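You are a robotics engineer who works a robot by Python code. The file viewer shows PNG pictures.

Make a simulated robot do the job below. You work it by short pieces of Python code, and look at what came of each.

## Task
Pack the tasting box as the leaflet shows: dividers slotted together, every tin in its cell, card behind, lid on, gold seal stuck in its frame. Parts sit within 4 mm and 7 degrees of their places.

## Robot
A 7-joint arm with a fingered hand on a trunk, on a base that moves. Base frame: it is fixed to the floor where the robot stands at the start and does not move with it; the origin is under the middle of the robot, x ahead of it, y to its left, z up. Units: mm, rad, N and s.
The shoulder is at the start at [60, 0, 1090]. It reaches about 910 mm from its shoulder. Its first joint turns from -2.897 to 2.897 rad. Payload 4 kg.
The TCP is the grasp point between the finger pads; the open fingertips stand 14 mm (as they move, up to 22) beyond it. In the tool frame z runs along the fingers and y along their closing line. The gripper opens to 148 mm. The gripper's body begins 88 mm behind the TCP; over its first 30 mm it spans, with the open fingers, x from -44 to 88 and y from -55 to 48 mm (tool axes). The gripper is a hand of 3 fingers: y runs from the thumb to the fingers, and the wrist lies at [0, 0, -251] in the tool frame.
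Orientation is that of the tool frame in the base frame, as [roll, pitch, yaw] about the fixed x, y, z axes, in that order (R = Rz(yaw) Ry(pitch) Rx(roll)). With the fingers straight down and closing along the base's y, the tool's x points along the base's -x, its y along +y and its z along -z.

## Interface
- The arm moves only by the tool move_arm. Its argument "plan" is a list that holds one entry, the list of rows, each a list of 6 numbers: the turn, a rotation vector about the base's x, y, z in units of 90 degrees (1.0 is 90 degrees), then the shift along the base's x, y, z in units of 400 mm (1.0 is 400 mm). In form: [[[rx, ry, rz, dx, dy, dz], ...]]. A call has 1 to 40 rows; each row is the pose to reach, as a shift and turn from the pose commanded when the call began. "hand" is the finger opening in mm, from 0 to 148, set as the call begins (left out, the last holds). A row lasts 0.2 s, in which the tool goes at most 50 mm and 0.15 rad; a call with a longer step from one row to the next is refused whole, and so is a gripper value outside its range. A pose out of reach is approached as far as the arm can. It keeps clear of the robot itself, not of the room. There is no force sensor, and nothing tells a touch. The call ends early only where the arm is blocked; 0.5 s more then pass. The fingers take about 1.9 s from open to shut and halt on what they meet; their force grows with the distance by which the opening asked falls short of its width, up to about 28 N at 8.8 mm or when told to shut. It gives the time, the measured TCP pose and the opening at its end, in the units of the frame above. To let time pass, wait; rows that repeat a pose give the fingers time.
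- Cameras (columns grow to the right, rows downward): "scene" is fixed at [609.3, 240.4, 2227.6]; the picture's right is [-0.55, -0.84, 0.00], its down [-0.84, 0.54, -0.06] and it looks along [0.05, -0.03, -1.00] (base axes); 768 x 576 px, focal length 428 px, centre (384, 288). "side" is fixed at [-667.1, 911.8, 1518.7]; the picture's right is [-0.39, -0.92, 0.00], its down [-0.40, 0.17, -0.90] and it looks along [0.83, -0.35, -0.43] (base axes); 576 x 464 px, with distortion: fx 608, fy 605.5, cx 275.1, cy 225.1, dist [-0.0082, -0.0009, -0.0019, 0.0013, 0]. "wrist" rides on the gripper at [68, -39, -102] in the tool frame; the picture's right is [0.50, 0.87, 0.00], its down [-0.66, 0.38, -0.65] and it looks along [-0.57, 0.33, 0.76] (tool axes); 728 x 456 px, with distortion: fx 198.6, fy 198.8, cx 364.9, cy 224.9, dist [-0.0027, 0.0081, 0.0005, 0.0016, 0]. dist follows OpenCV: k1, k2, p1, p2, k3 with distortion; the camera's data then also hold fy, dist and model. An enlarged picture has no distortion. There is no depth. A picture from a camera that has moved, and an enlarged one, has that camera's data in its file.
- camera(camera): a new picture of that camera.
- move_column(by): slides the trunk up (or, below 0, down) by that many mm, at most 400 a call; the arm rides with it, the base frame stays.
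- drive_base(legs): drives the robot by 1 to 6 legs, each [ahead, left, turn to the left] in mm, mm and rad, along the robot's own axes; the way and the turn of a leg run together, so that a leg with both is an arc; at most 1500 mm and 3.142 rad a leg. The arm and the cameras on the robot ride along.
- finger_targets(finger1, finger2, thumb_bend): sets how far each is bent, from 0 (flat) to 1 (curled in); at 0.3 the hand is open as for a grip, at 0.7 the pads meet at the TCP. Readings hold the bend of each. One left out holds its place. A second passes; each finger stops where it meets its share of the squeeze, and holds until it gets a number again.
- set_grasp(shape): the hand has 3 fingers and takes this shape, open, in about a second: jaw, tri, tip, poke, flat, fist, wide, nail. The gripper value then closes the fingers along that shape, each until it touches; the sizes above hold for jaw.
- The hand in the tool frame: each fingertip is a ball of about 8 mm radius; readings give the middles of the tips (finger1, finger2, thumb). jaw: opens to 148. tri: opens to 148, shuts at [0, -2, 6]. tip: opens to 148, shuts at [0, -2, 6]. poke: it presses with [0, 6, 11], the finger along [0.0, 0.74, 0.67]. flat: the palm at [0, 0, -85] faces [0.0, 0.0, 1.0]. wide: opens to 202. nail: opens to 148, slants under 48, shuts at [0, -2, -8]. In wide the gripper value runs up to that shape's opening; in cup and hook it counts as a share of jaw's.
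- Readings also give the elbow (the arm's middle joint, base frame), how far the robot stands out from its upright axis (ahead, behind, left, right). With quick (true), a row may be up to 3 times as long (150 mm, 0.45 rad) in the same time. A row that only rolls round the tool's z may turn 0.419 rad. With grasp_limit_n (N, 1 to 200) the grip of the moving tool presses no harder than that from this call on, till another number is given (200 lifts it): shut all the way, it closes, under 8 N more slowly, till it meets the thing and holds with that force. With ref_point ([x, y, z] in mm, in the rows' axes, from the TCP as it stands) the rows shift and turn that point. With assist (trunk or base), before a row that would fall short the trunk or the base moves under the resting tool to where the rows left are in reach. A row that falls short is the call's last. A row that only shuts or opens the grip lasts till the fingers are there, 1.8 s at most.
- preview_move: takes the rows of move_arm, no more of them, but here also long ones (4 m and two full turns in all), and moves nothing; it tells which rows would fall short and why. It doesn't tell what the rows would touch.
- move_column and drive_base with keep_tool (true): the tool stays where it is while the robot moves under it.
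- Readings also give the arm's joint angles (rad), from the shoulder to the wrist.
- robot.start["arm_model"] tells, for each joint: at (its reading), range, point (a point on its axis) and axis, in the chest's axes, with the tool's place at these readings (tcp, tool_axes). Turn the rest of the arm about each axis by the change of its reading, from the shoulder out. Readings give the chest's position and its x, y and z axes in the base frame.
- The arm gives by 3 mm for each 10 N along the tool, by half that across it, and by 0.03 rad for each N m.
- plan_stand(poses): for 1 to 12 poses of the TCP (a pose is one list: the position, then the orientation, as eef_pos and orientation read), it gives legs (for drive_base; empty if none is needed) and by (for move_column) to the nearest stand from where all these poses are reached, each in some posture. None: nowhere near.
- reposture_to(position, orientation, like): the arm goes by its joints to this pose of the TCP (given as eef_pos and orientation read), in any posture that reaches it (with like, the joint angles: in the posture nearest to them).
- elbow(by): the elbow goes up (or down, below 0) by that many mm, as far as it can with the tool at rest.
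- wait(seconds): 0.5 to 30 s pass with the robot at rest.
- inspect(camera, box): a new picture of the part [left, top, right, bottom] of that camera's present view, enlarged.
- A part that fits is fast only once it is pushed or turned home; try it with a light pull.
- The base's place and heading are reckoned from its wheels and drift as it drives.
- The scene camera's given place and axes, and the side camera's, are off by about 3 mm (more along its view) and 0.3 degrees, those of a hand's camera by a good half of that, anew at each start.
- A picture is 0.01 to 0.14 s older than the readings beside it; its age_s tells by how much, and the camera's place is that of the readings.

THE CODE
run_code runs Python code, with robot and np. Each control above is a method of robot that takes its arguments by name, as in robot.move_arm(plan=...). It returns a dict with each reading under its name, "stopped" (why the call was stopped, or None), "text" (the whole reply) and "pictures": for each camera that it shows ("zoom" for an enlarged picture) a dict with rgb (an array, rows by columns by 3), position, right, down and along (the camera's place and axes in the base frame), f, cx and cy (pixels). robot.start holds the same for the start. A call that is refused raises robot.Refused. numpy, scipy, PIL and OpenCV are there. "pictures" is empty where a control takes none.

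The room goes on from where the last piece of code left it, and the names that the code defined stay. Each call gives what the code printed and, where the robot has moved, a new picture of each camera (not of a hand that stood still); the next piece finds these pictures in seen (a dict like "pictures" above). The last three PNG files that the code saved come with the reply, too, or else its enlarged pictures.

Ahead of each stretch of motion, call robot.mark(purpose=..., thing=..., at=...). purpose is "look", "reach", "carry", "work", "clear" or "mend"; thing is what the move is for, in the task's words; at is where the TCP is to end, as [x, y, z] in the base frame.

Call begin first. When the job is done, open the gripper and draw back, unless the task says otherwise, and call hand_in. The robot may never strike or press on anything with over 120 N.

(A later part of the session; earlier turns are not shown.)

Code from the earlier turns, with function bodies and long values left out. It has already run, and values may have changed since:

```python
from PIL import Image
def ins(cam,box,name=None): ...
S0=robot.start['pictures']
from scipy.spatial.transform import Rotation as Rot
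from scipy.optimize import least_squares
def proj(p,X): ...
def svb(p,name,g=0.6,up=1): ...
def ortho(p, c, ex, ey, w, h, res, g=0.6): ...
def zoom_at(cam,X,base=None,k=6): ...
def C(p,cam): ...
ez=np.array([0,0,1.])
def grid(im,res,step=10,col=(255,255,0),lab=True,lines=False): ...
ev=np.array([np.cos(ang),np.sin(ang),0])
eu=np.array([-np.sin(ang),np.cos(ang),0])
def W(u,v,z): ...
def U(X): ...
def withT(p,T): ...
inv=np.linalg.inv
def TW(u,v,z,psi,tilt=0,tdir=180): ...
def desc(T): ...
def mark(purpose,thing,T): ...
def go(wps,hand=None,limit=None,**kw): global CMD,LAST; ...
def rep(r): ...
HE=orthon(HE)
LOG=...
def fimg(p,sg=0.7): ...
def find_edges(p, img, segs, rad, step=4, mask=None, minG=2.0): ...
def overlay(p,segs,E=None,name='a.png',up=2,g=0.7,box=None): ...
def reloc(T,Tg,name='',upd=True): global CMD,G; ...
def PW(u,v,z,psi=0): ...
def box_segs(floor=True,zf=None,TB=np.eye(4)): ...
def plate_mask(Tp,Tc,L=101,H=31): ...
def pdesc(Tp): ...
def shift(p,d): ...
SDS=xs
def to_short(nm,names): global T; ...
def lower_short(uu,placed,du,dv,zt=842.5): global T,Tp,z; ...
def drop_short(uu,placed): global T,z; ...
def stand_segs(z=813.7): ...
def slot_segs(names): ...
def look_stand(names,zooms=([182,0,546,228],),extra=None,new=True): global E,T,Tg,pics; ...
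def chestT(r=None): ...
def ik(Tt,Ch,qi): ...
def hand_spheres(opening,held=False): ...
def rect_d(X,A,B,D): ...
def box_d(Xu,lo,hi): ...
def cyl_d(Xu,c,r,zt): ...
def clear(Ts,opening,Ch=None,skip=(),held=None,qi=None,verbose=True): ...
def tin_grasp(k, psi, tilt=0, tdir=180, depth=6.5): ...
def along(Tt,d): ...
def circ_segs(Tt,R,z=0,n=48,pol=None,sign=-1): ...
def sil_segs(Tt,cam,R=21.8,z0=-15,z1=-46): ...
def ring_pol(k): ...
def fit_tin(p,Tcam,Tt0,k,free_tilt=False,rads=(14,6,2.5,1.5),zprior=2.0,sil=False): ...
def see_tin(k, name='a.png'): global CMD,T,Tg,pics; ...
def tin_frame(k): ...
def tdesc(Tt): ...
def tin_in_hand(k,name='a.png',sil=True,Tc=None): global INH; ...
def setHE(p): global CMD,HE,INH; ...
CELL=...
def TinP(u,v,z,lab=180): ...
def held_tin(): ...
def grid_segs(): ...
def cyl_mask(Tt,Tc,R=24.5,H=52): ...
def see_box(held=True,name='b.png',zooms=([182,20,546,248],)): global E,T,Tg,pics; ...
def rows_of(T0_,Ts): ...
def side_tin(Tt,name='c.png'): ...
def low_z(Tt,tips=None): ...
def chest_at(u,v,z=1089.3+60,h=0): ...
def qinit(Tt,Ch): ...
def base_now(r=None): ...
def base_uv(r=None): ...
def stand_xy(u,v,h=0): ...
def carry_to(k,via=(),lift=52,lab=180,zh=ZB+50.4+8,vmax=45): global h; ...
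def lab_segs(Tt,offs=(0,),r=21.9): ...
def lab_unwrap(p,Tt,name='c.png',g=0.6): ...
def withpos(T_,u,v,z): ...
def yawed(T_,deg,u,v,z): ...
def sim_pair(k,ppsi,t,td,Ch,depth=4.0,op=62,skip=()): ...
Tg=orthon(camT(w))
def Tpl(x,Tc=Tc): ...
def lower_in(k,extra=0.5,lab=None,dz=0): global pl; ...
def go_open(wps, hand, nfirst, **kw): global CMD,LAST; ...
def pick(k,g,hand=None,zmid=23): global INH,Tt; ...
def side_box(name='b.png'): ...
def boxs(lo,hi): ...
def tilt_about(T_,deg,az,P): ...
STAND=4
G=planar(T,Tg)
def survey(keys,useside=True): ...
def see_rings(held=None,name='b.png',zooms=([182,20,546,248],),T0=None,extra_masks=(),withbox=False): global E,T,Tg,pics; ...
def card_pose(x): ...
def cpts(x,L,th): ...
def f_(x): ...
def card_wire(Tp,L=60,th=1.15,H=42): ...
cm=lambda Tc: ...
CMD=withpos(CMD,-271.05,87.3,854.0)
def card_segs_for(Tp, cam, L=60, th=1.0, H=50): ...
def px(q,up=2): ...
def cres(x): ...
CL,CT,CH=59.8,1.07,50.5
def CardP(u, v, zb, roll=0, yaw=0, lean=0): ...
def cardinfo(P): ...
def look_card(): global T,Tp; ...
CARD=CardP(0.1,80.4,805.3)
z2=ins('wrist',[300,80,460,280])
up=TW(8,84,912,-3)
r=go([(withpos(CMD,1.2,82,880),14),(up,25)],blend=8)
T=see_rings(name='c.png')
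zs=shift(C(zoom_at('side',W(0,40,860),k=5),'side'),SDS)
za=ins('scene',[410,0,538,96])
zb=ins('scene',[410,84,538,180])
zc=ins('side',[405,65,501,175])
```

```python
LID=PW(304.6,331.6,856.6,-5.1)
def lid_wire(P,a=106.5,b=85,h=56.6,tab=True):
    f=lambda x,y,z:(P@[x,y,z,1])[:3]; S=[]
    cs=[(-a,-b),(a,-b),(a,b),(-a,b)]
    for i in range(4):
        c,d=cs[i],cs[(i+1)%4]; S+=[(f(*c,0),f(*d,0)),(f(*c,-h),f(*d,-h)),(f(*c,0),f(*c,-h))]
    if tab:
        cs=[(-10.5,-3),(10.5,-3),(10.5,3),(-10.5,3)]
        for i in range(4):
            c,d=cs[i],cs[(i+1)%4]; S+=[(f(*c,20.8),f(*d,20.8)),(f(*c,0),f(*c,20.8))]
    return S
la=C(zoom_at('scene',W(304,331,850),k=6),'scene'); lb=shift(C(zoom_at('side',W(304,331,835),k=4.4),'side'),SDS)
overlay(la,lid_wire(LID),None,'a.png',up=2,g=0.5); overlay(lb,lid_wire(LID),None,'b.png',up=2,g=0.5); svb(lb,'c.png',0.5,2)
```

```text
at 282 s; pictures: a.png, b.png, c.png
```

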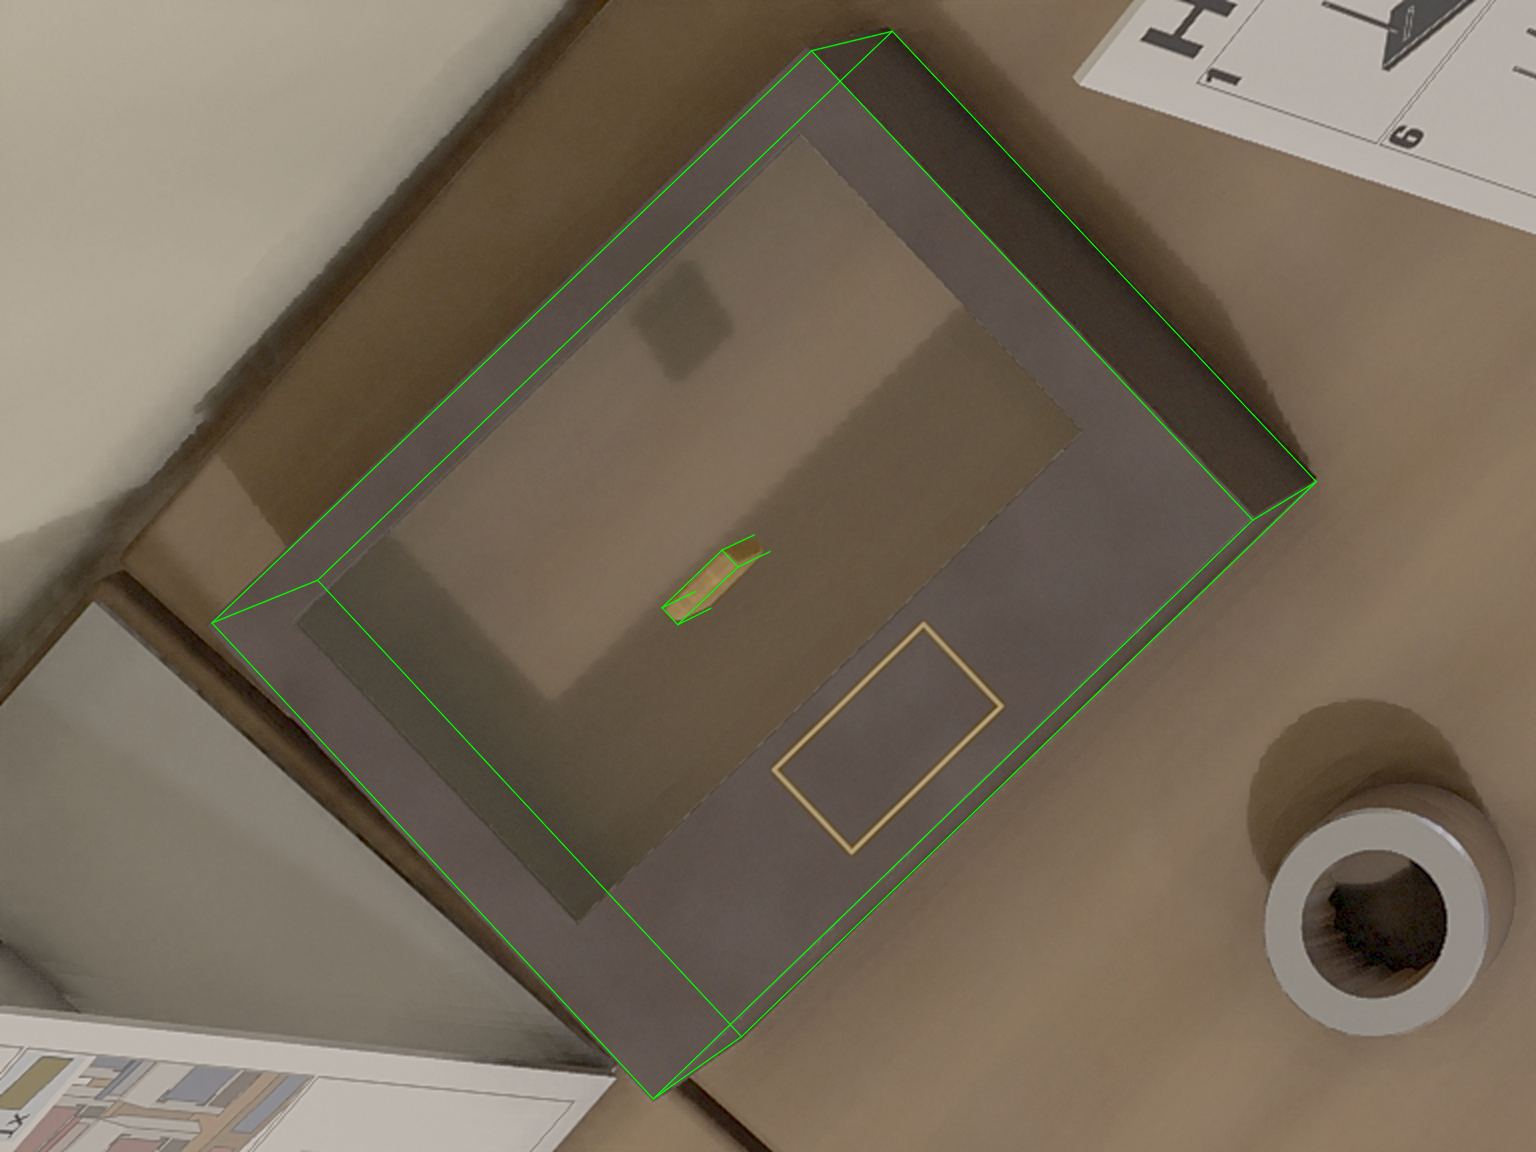

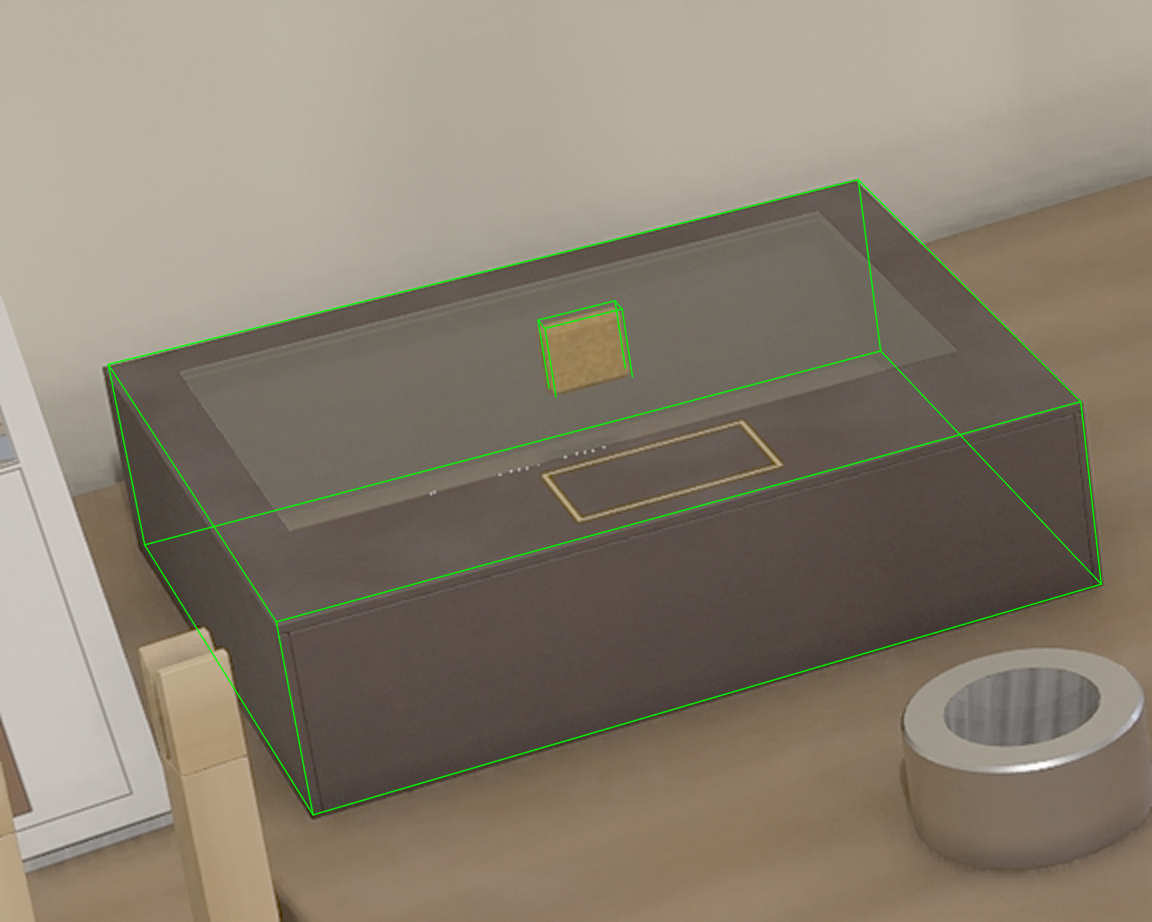

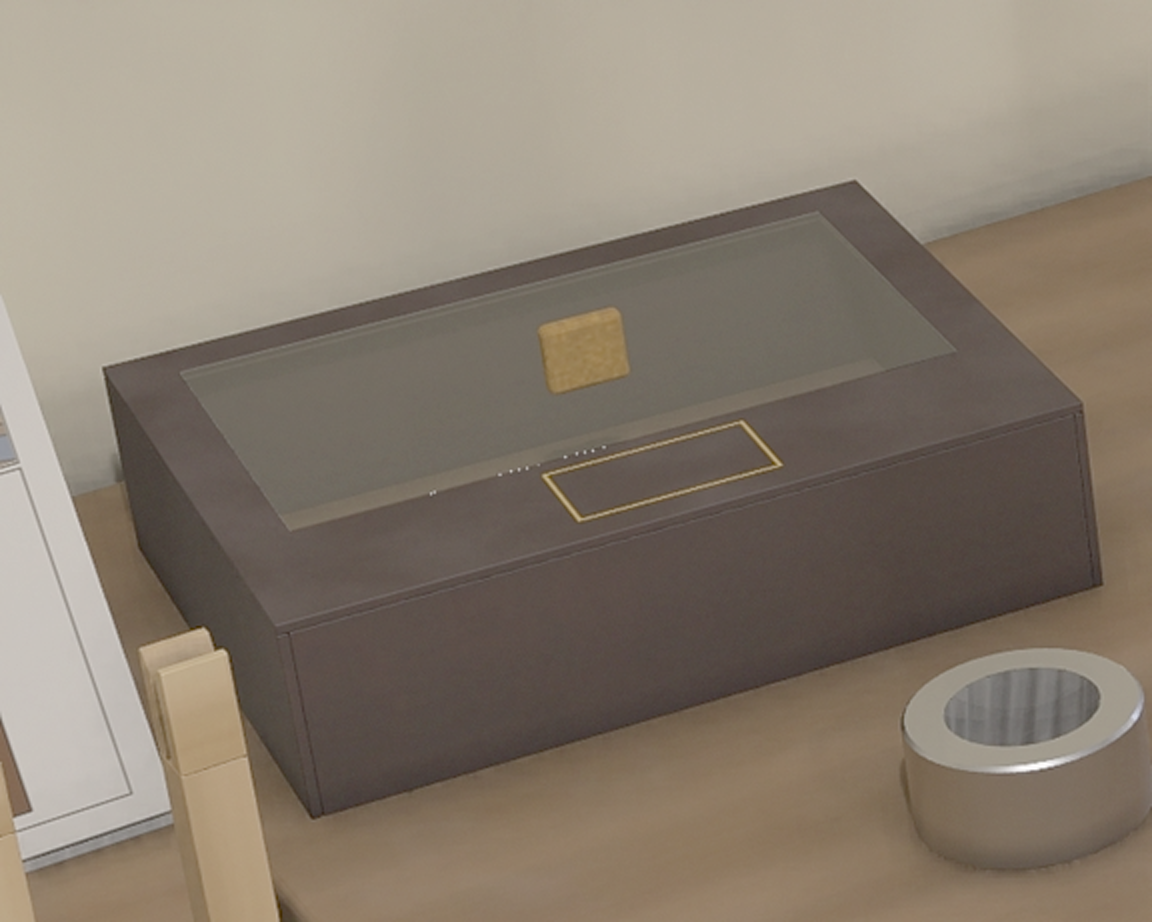

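```python
LM=dict(a=107,b=85.5,h=56,fx=26.9,fy=-60,fh=14.5,wx=89.5,wb=71,wf=-40)
def lid_segs(P,cam,m=None,frame=True,window=True,vert=True):
    m=LM if m is None else m; a,b,h=m['a'],m['b'],m['h']; f=lambda x,y,z:(P@[x,y,z,1])[:3]; o=(inv(P)@np.r_[cam['position'],1])[:3]; S=[]; e=4
    vis={'R':o[0]>a,'L':o[0]<-a,'B':o[1]>b,'F':o[1]<-b}
    ed={'R':((a,-b+e),(a,b-e)),'L':((-a,-b+e),(-a,b-e)),'B':((-a+e,b),(a-e,b)),'F':((-a+e,-b),(a-e,-b))}
    for k,(c,d) in ed.items():
        S.append((f(*c,-h if vis[k] else 0),f(*d,-h if vis[k] else 0),None))
    if vert:
        for (k1,k2),c in {('R','B'):(a,b),('R','F'):(a,-b),('L','B'):(-a,b),('L','F'):(-a,-b)}.items():
            if vis[k1]!=vis[k2]: S.append((f(*c,-4),f(*c,-h+4),None))
    if frame:
        ex,ey=P[:3,0],P[:3,1]; YL=np.array([0.7,0.6,0.0]); w=m.get('fw',0.55)
        for s1 in (1,-1):
            for s2 in (1,-1):
                S.append((f(-m['fx']+3,m['fy']+s1*m['fh']+s2*w,0),f(m['fx']-3,m['fy']+s1*m['fh']+s2*w,0),(-s2*ey,YL)))
                S.append((f(s1*m['fx']+s2*w,m['fy']-m['fh']+3,0),f(s1*m['fx']+s2*w,m['fy']+m['fh']-3,0),(-s2*ex,YL)))
    if window:
        S+=[(f(-m['wx']+e,m['wf'],0),f(m['wx']-e,m['wf'],0),None),(f(-m['wx']+e,m['wb'],0),f(m['wx']-e,m['wb'],0),None)]+[(f(s1*m['wx'],m['wf']+e,0),f(s1*m['wx'],m['wb']-e,0),None) for s1 in (1,-1)]
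    return S
def multi_fit(model,x0,pics,rads,prior=None,masks=None,step=4,fs=0.4,wts=None,minG=2.0):
    # model(x)->list of (cam,segs), one for each picture
    imgs=[fimg(p) for p in pics]; x=np.array(x0,float); wts=wts or [1]*len(pics)
    for rad in rads:
        E=[]
        for j,((c,sg),im) in enumerate(zip(model(x),imgs)):
            e=find_edges(c,im,sg,rad,step,None if masks is None else masks[j],minG)
            E.append((np.array([a[0] for a in e],int),np.array([a[1] for a in e]),np.array([a[2] for a in e]).reshape(-1,2),np.array([a[3] for a in e]).reshape(-1,2)))
        def res(x):
            r=[]
            for (c,sg),(si,t,q,n),w in zip(model(x),E,wts):
                if len(si):
                    A=np.array([s[0] for s in sg]); B=np.array([s[1] for s in sg]); r.append(w*np.sum((proj(c,A[si]+t[:,None]*(B[si]-A[si])).reshape(-1,2)-q)*n,1))
            if prior is not None: r.append(np.atleast_1d(prior(x)))
            return np.concatenate(r)
        s=least_squares(res,x,loss='cauchy',f_scale=max(fs,rad/5),x_scale='jac'); x=s.x
    print('fit n',[len(e[0]) for e in E],'med',round(float(np.median(np.abs(s.fun))),3)); return x,E,s
KS=['a','b','h','fx','fy','fh','wx','wb','wf']
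def model(x):
    m=dict(zip(KS,x[3:12])); P=PW(304.6+x[0],331.6+x[1],800+m['h'],-5.1+x[2]); c2=shift(lb,x[12]*lb['right']+x[13]*lb['down'])
    return [(la,lid_segs(P,la,m)),(c2,lid_segs(P,c2,m))]
x,E,s=multi_fit(model,np.r_[0,0,0,[LM[k] for k in KS],0,0],[la,lb],(5,3,2,1.2),prior=lambda x:x[12:14]/2,minG=1.0)
print(x.round(2)); M=model(x)
overlay(M[0][0],M[0][1],E[0],'a.png',g=0.5); overlay(M[1][0],M[1][1],E[1],'b.png',g=0.5)
```

```text
fit n [400, 398] med 0.142
[  0.11   0.41   0.34 107.16  85.53  57.08  26.7  -60.09  14.81  90.45  69.88 -38.05   0.21  -0.93]
at 282 s; pictures: a.png, b.png
```

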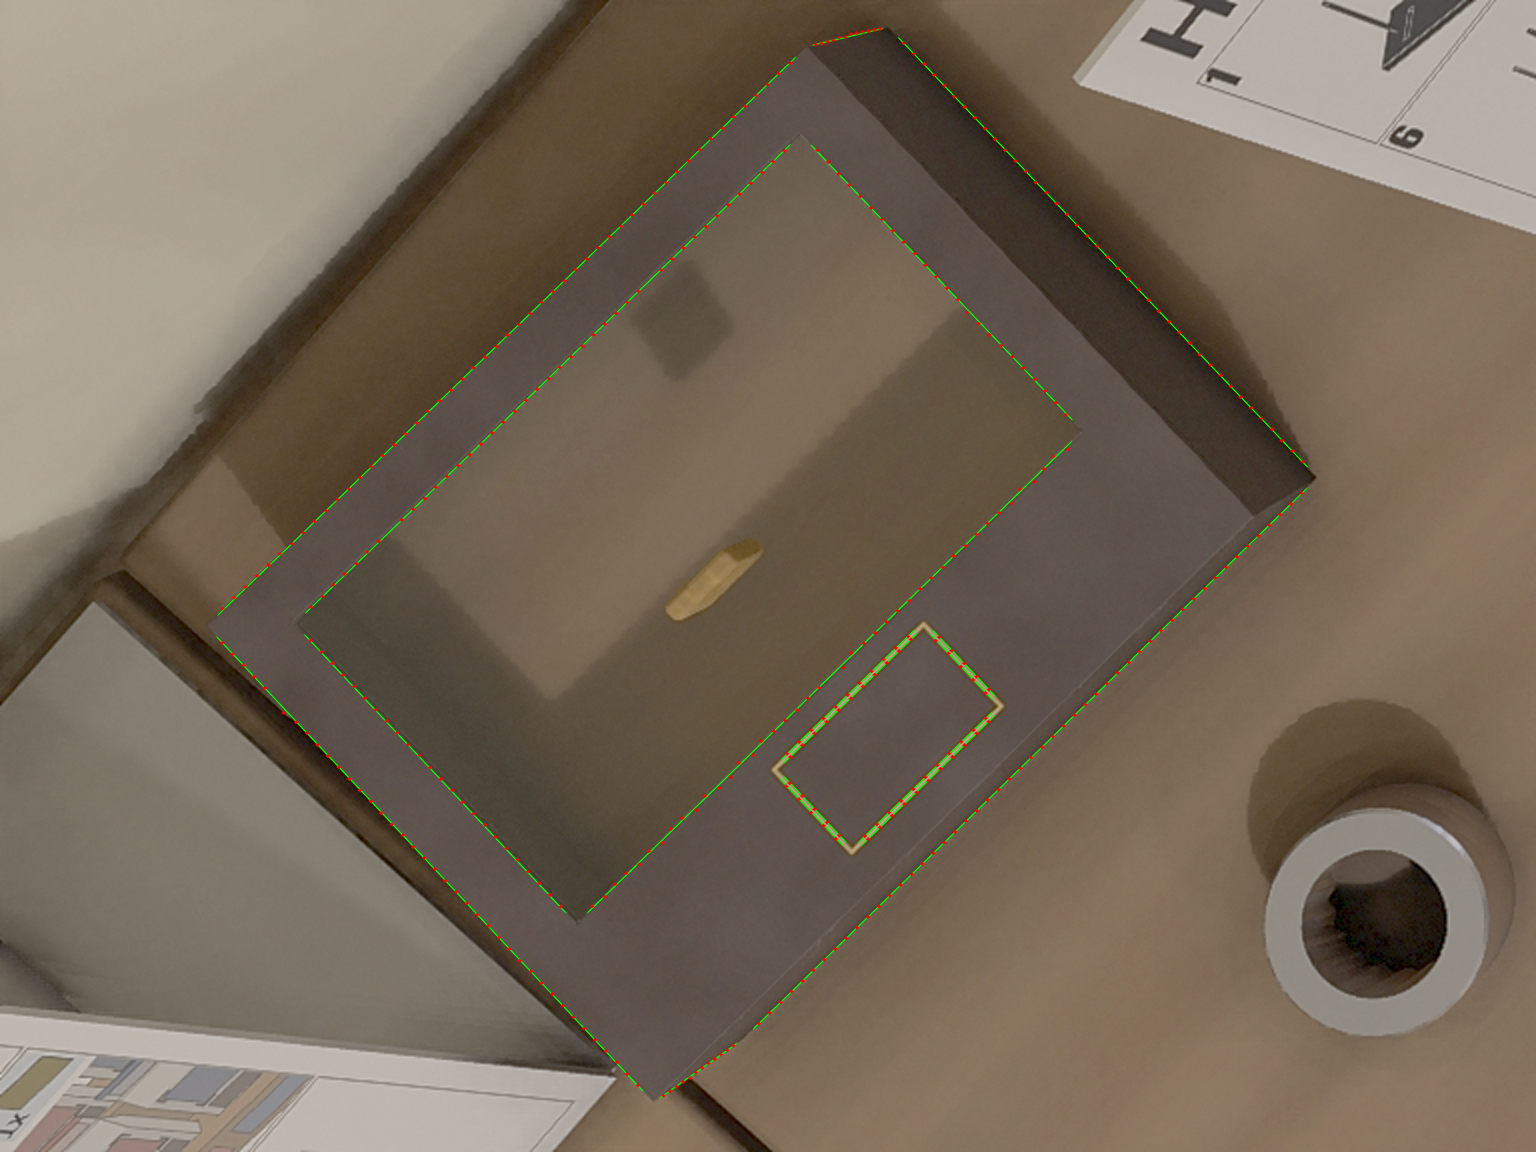

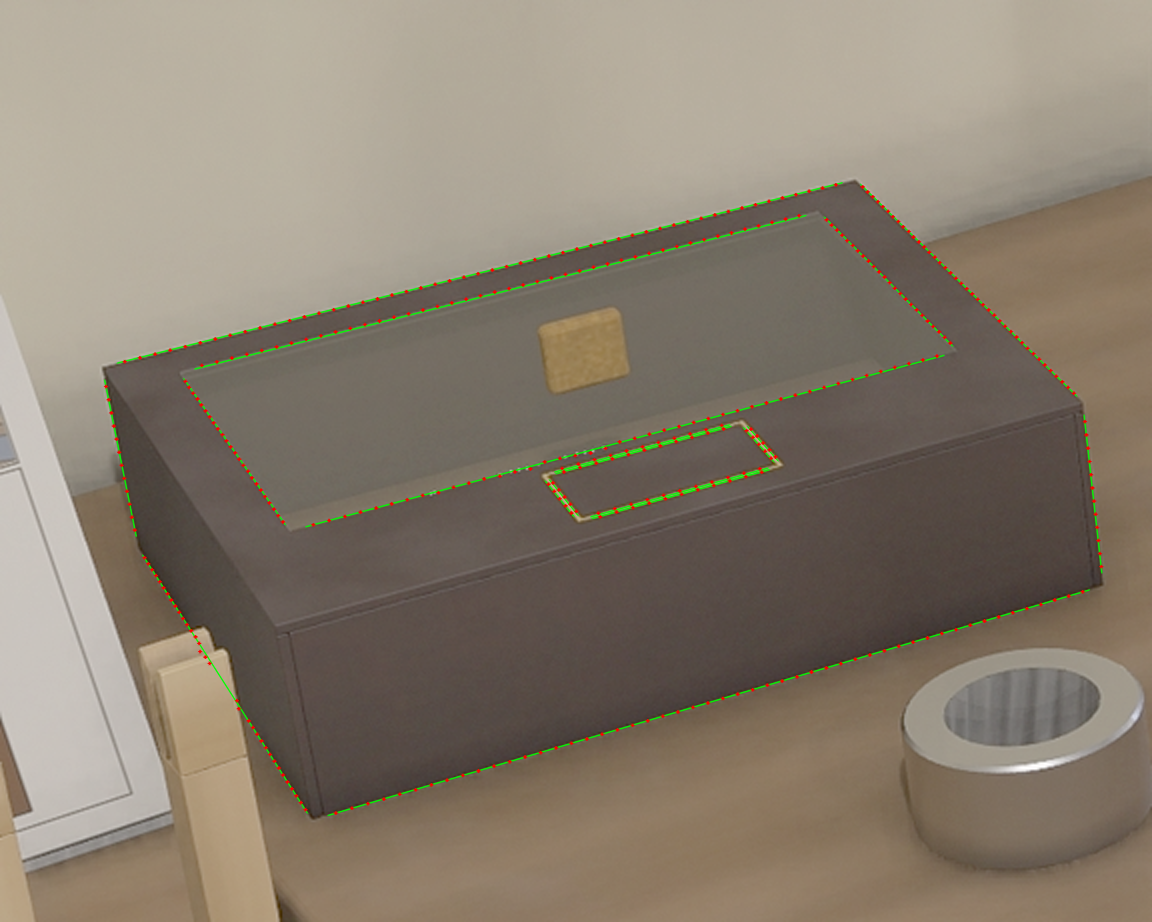

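```python
LM=dict(zip(KS,x[3:12])); LID=PW(304.6+x[0],331.6+x[1],800+LM['h'],-5.1+x[2]); LIDOFF=x[12]*lb['right']+x[13]*lb['down']; print(pdesc(LID))
ex,ey=LID[:3,0],LID[:3,1]; f=lambda a,b,c:(LID@[a,b,c,1])[:3]
ims=[]
for a_ in (-LM['a'],LM['a']):
    z_=shift(shift(C(zoom_at('side',f(a_,-LM['b'],-10),k=6),'side'),SDS),LIDOFF)
    ims.append(grid(ortho(z_,f(a_,-LM['b'],-10),ex,-ez,30,30,0.05,g=0.45),0.05,step=1))
z_=shift(shift(C(zoom_at('side',f(0,0,10),k=6),'side'),SDS),LIDOFF)
t1=grid(ortho(z_,f(0,-2.5,10),ex,-ez,30,30,0.05,g=0.6),0.05,step=1)
t2=grid(ortho(la,f(0,0,20),ex,-ey,30,30,0.05,g=0.6),0.05,step=1)
Image.fromarray(np.vstack([np.hstack(ims),np.hstack([t1,t2])])).save('a.png')
zsc=C(zoom_at('scene',W(-50,0,820),k=6),'scene')
a=grid(ortho(zsc,W(-103,85,805.3),-eu,-ev,50,50,0.08,g=0.55),0.08,step=2); b=grid(ortho(zsc,W(-103,-78,805.3),-eu,-ev,50,50,0.08,g=0.55),0.08,step=2)
zs=shift(C(zoom_at('side',W(100,0,820),k=6),'side'),SDS)
c=grid(ortho(zs,W(103,85,805.3),-eu,-ev,50,50,0.08,g=0.55),0.08,step=2); d=grid(ortho(zs,W(103,-78,805.3),-eu,-ev,50,50,0.08,g=0.55),0.08,step=2)
Image.fromarray(np.vstack([np.hstack([c,a]),np.hstack([d,b])])).save('b.png'); svb(zs,'c.png',0.6,2)
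```

```text
[304.71 332.01 857.08   0.     0.    -4.76]
at 282 s; pictures: a.png, b.png, c.png
```

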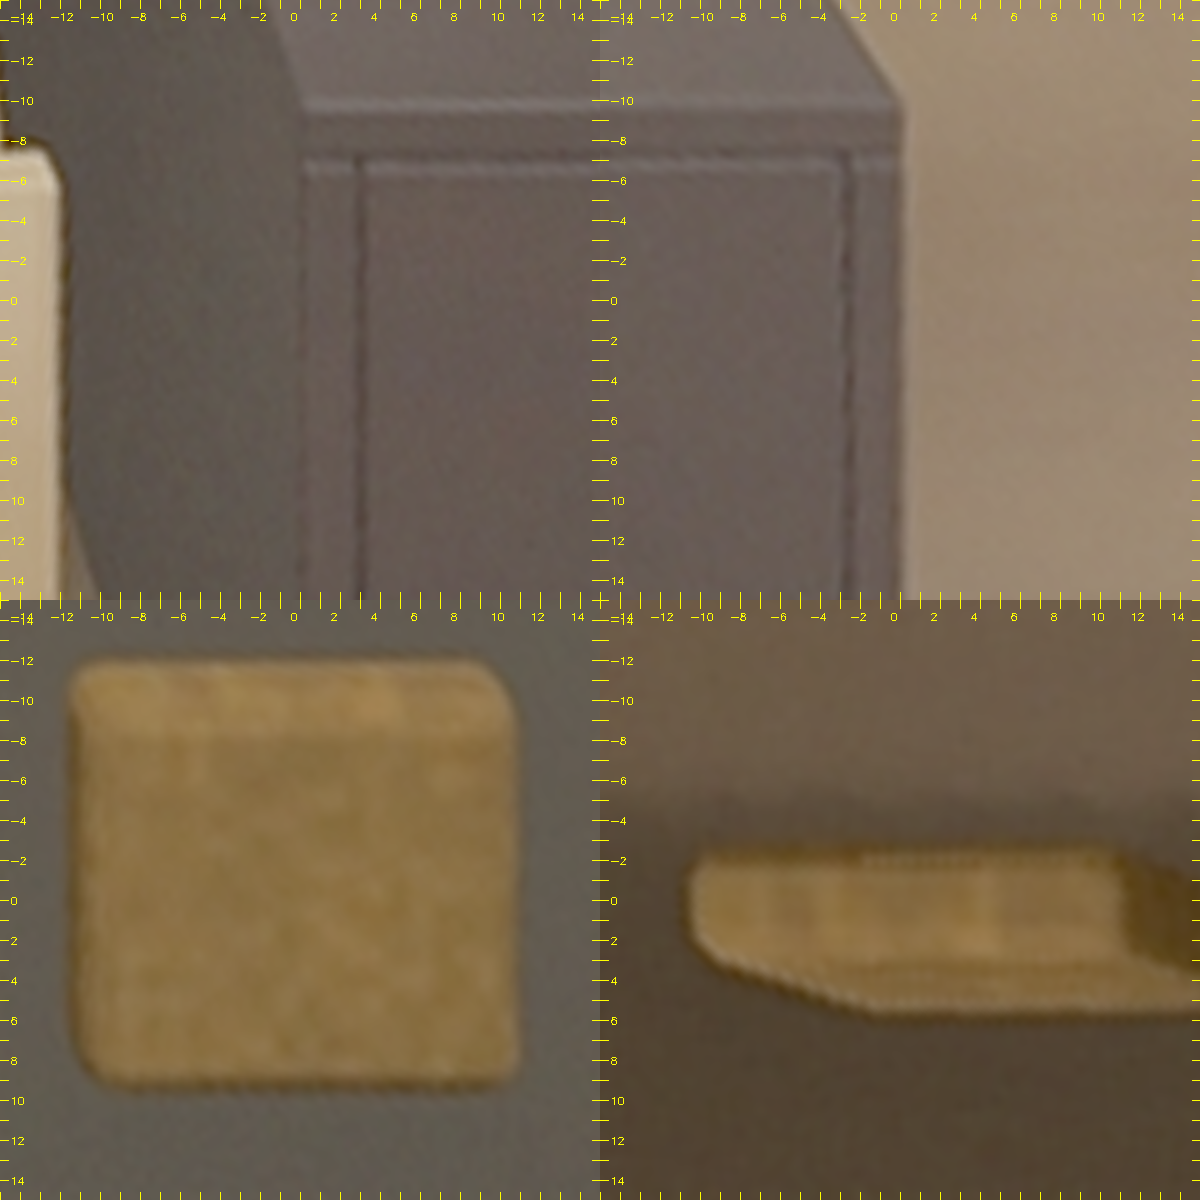

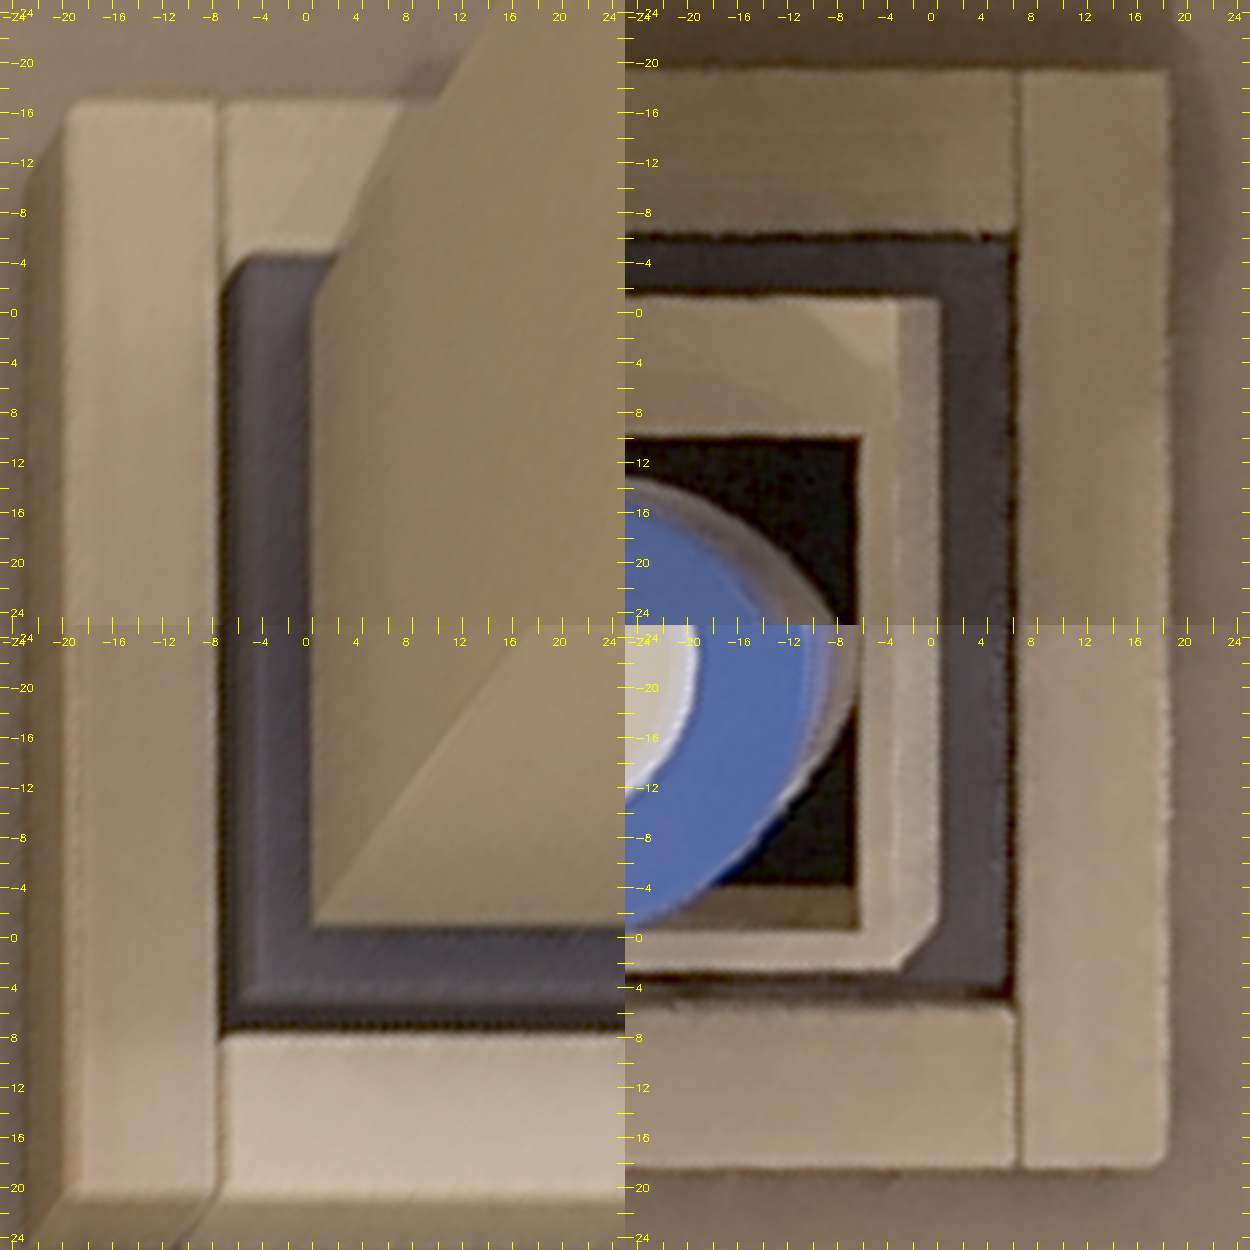

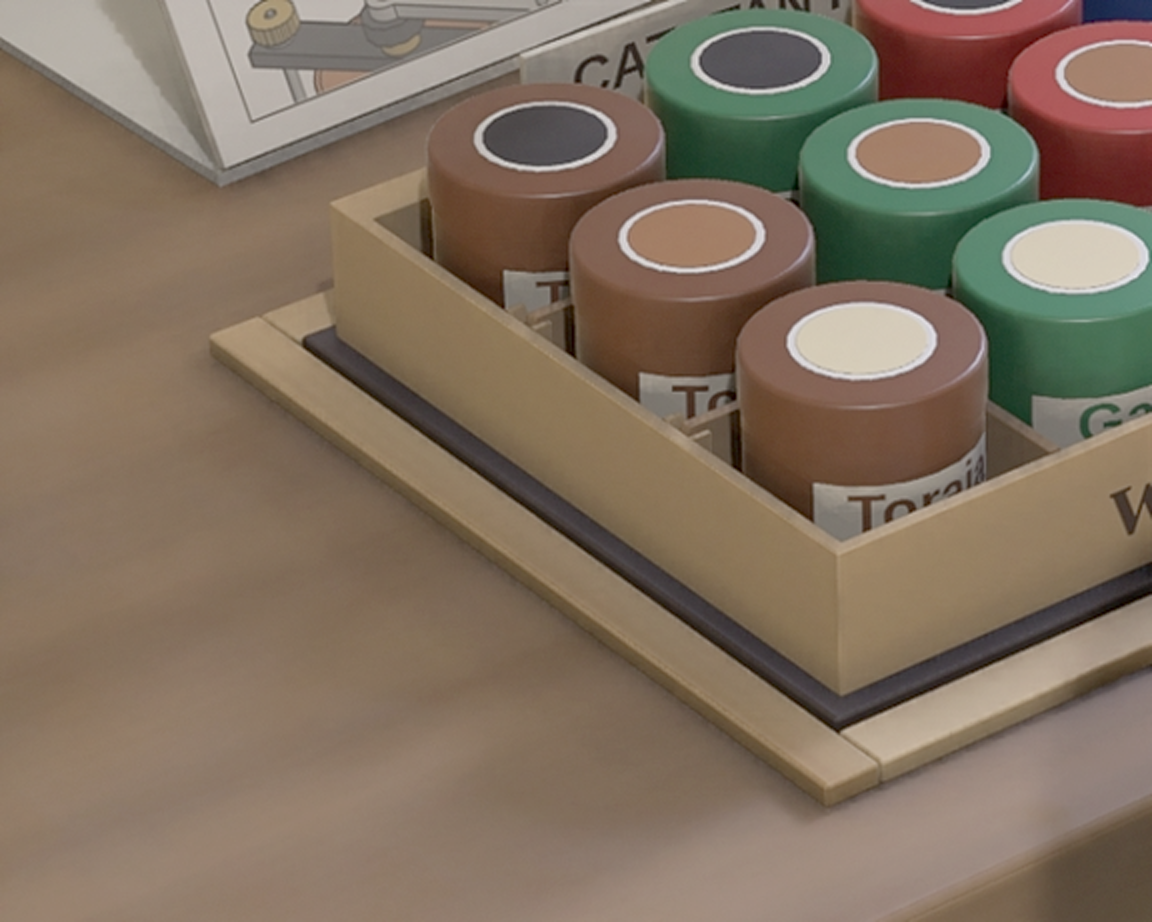

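```python
reloc(T,Tg,'above card')
print(base_uv(), STAND)
seen_=set()
for l in LOG:
    if l['stand'] not in seen_:
        seen_.add(l['stand']); x_,y_,h_=l['r']['robot x, y, heading']; print(l['stand'],l['name'],U(np.r_[x_,y_,0]).round(0),np.degrees(h_-np.arctan2(ev[1],ev[0])).round(1))
INL=np.eye(4)  # lid frame in the tool
gl=TW(0,0,0,-4.76); gl[:3,3]=(LID@[0,3.0,19.0,1])[:3]; print(desc(gl))
def as_pose(T_):
    X=inv(G)@T_; return [float(a) for a in np.r_[X[:3,3],Rot.from_matrix(X[:3,:3]).as_euler('xyz')]]
r=robot.plan_stand(poses=[as_pose(gl),as_pose(along(gl,-45))]); print(r['text'])
for (u_,v_,h_) in ((190,-366,0),(200,-360,0),(170,-355,0),(170,-360,10),(150,-350,10)):
    Ch=chest_at(u_,v_,h=h_); q,e=ik(gl,Ch,qinit(gl,Ch)); sh=(Ch@[60,0,0,1])[:3]; print((u_,v_,h_),round(e,1),q.round(2),round(np.linalg.norm(along(gl,-251)[:3,3]-sh)))
pp=robot.camera(camera='side')['pictures']['side']; z_=ins('side',[230,220,576,464]); svb(z_,'a.png',0.6,2)
```

```text
vision [   8.07   83.62  911.59   -3.02    0.28 -132.61] | minus cmd [ 0.07 -0.38 -0.41 -0.02]
[  -4.2  -399.48   -0.34] 4
0 start [-316. -562.    0.] -15.9
1 B1 [-416. -399.    0.] -0.2
2 A1 [  71. -315.    0.] -1.3
3 B2 [-452. -411.    0.] -2.2
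4 A2 [  -7. -388.    0.] -2.2
[304.46 335.   876.08  -4.76   0.     0.  ]
legs: [[225.0, 75.0, 0.0]]
by: 0.0
(190, -366, 0) 0.0 [-0.18  1.31 -0.    0.61  0.    1.23  0.26] 652
(200, -360, 0) 0.0 [-0.16  1.26 -0.    0.71  0.    1.17  0.25] 644
(170, -355, 0) 0.0 [-0.21  1.26 -0.    0.7   0.    1.18  0.29] 645
(170, -360, 10) 0.0 [-0.02  1.28 -0.    0.66  0.    1.2   0.28] 648
(150, -350, 10) 0.0 [-0.05  1.25 -0.    0.73  0.    1.16  0.31] 643
at 282 s; pictures: scene, wrist, side, a.png
```

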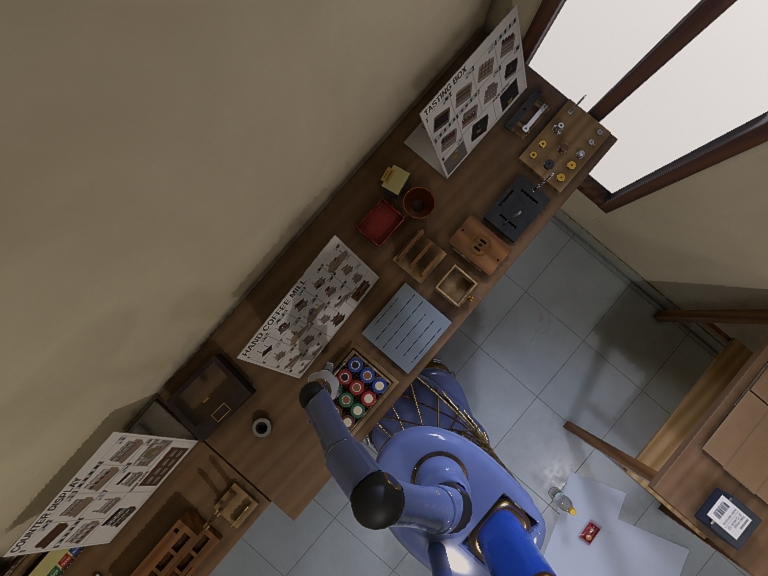

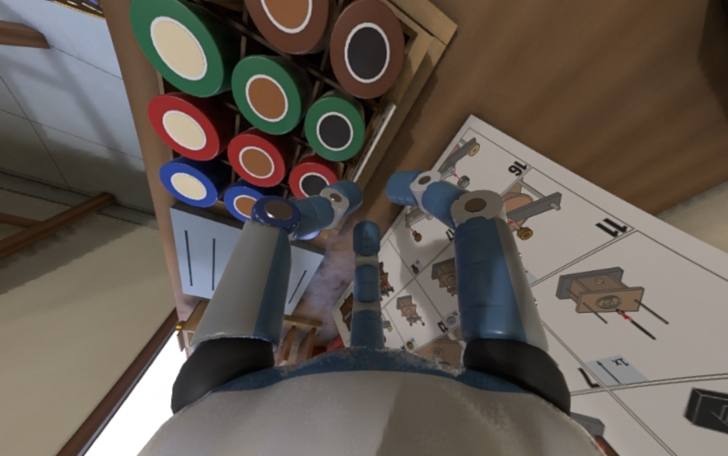

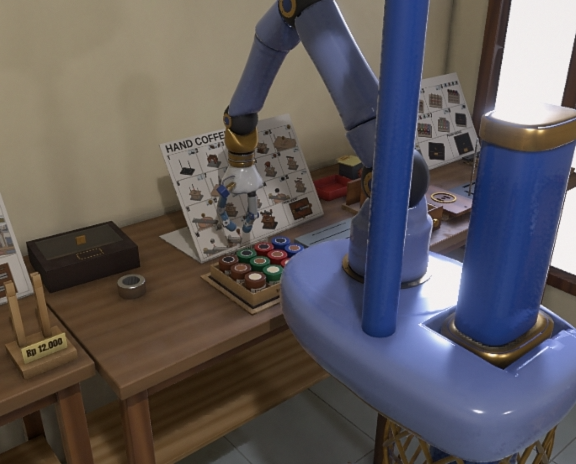

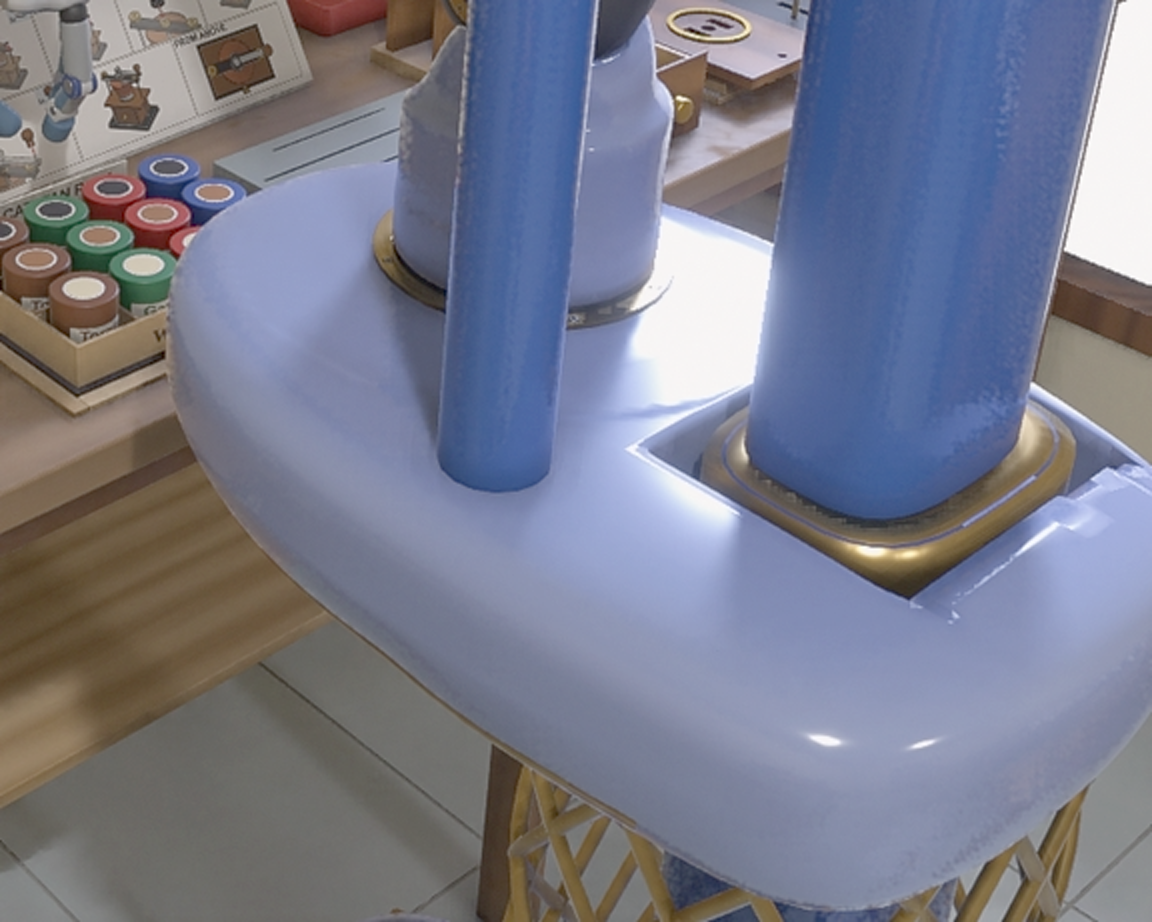

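```python
pa=C(ins('scene',[340,330,560,495]),'scene'); svb(pa,'a.png',0.55,2)
pb=shift(C(ins('side',[60,260,313,464]),'side'),SDS)
S0s=C(S0['side'],'side'); svb(S0['side'],'c.png',0.6,2)
sg=[(W(-400,-125,800),W(420,-125,800)),(W(360,-91,0),W(360,-91,770))]+[(W(-400,-91,z_),W(360,-91,z_)) for z_ in (150,200,250,300)]
overlay(pb,sg,None,'b.png',g=0.6)
```

```text
at 282 s; pictures: a.png, c.png, b.png
```

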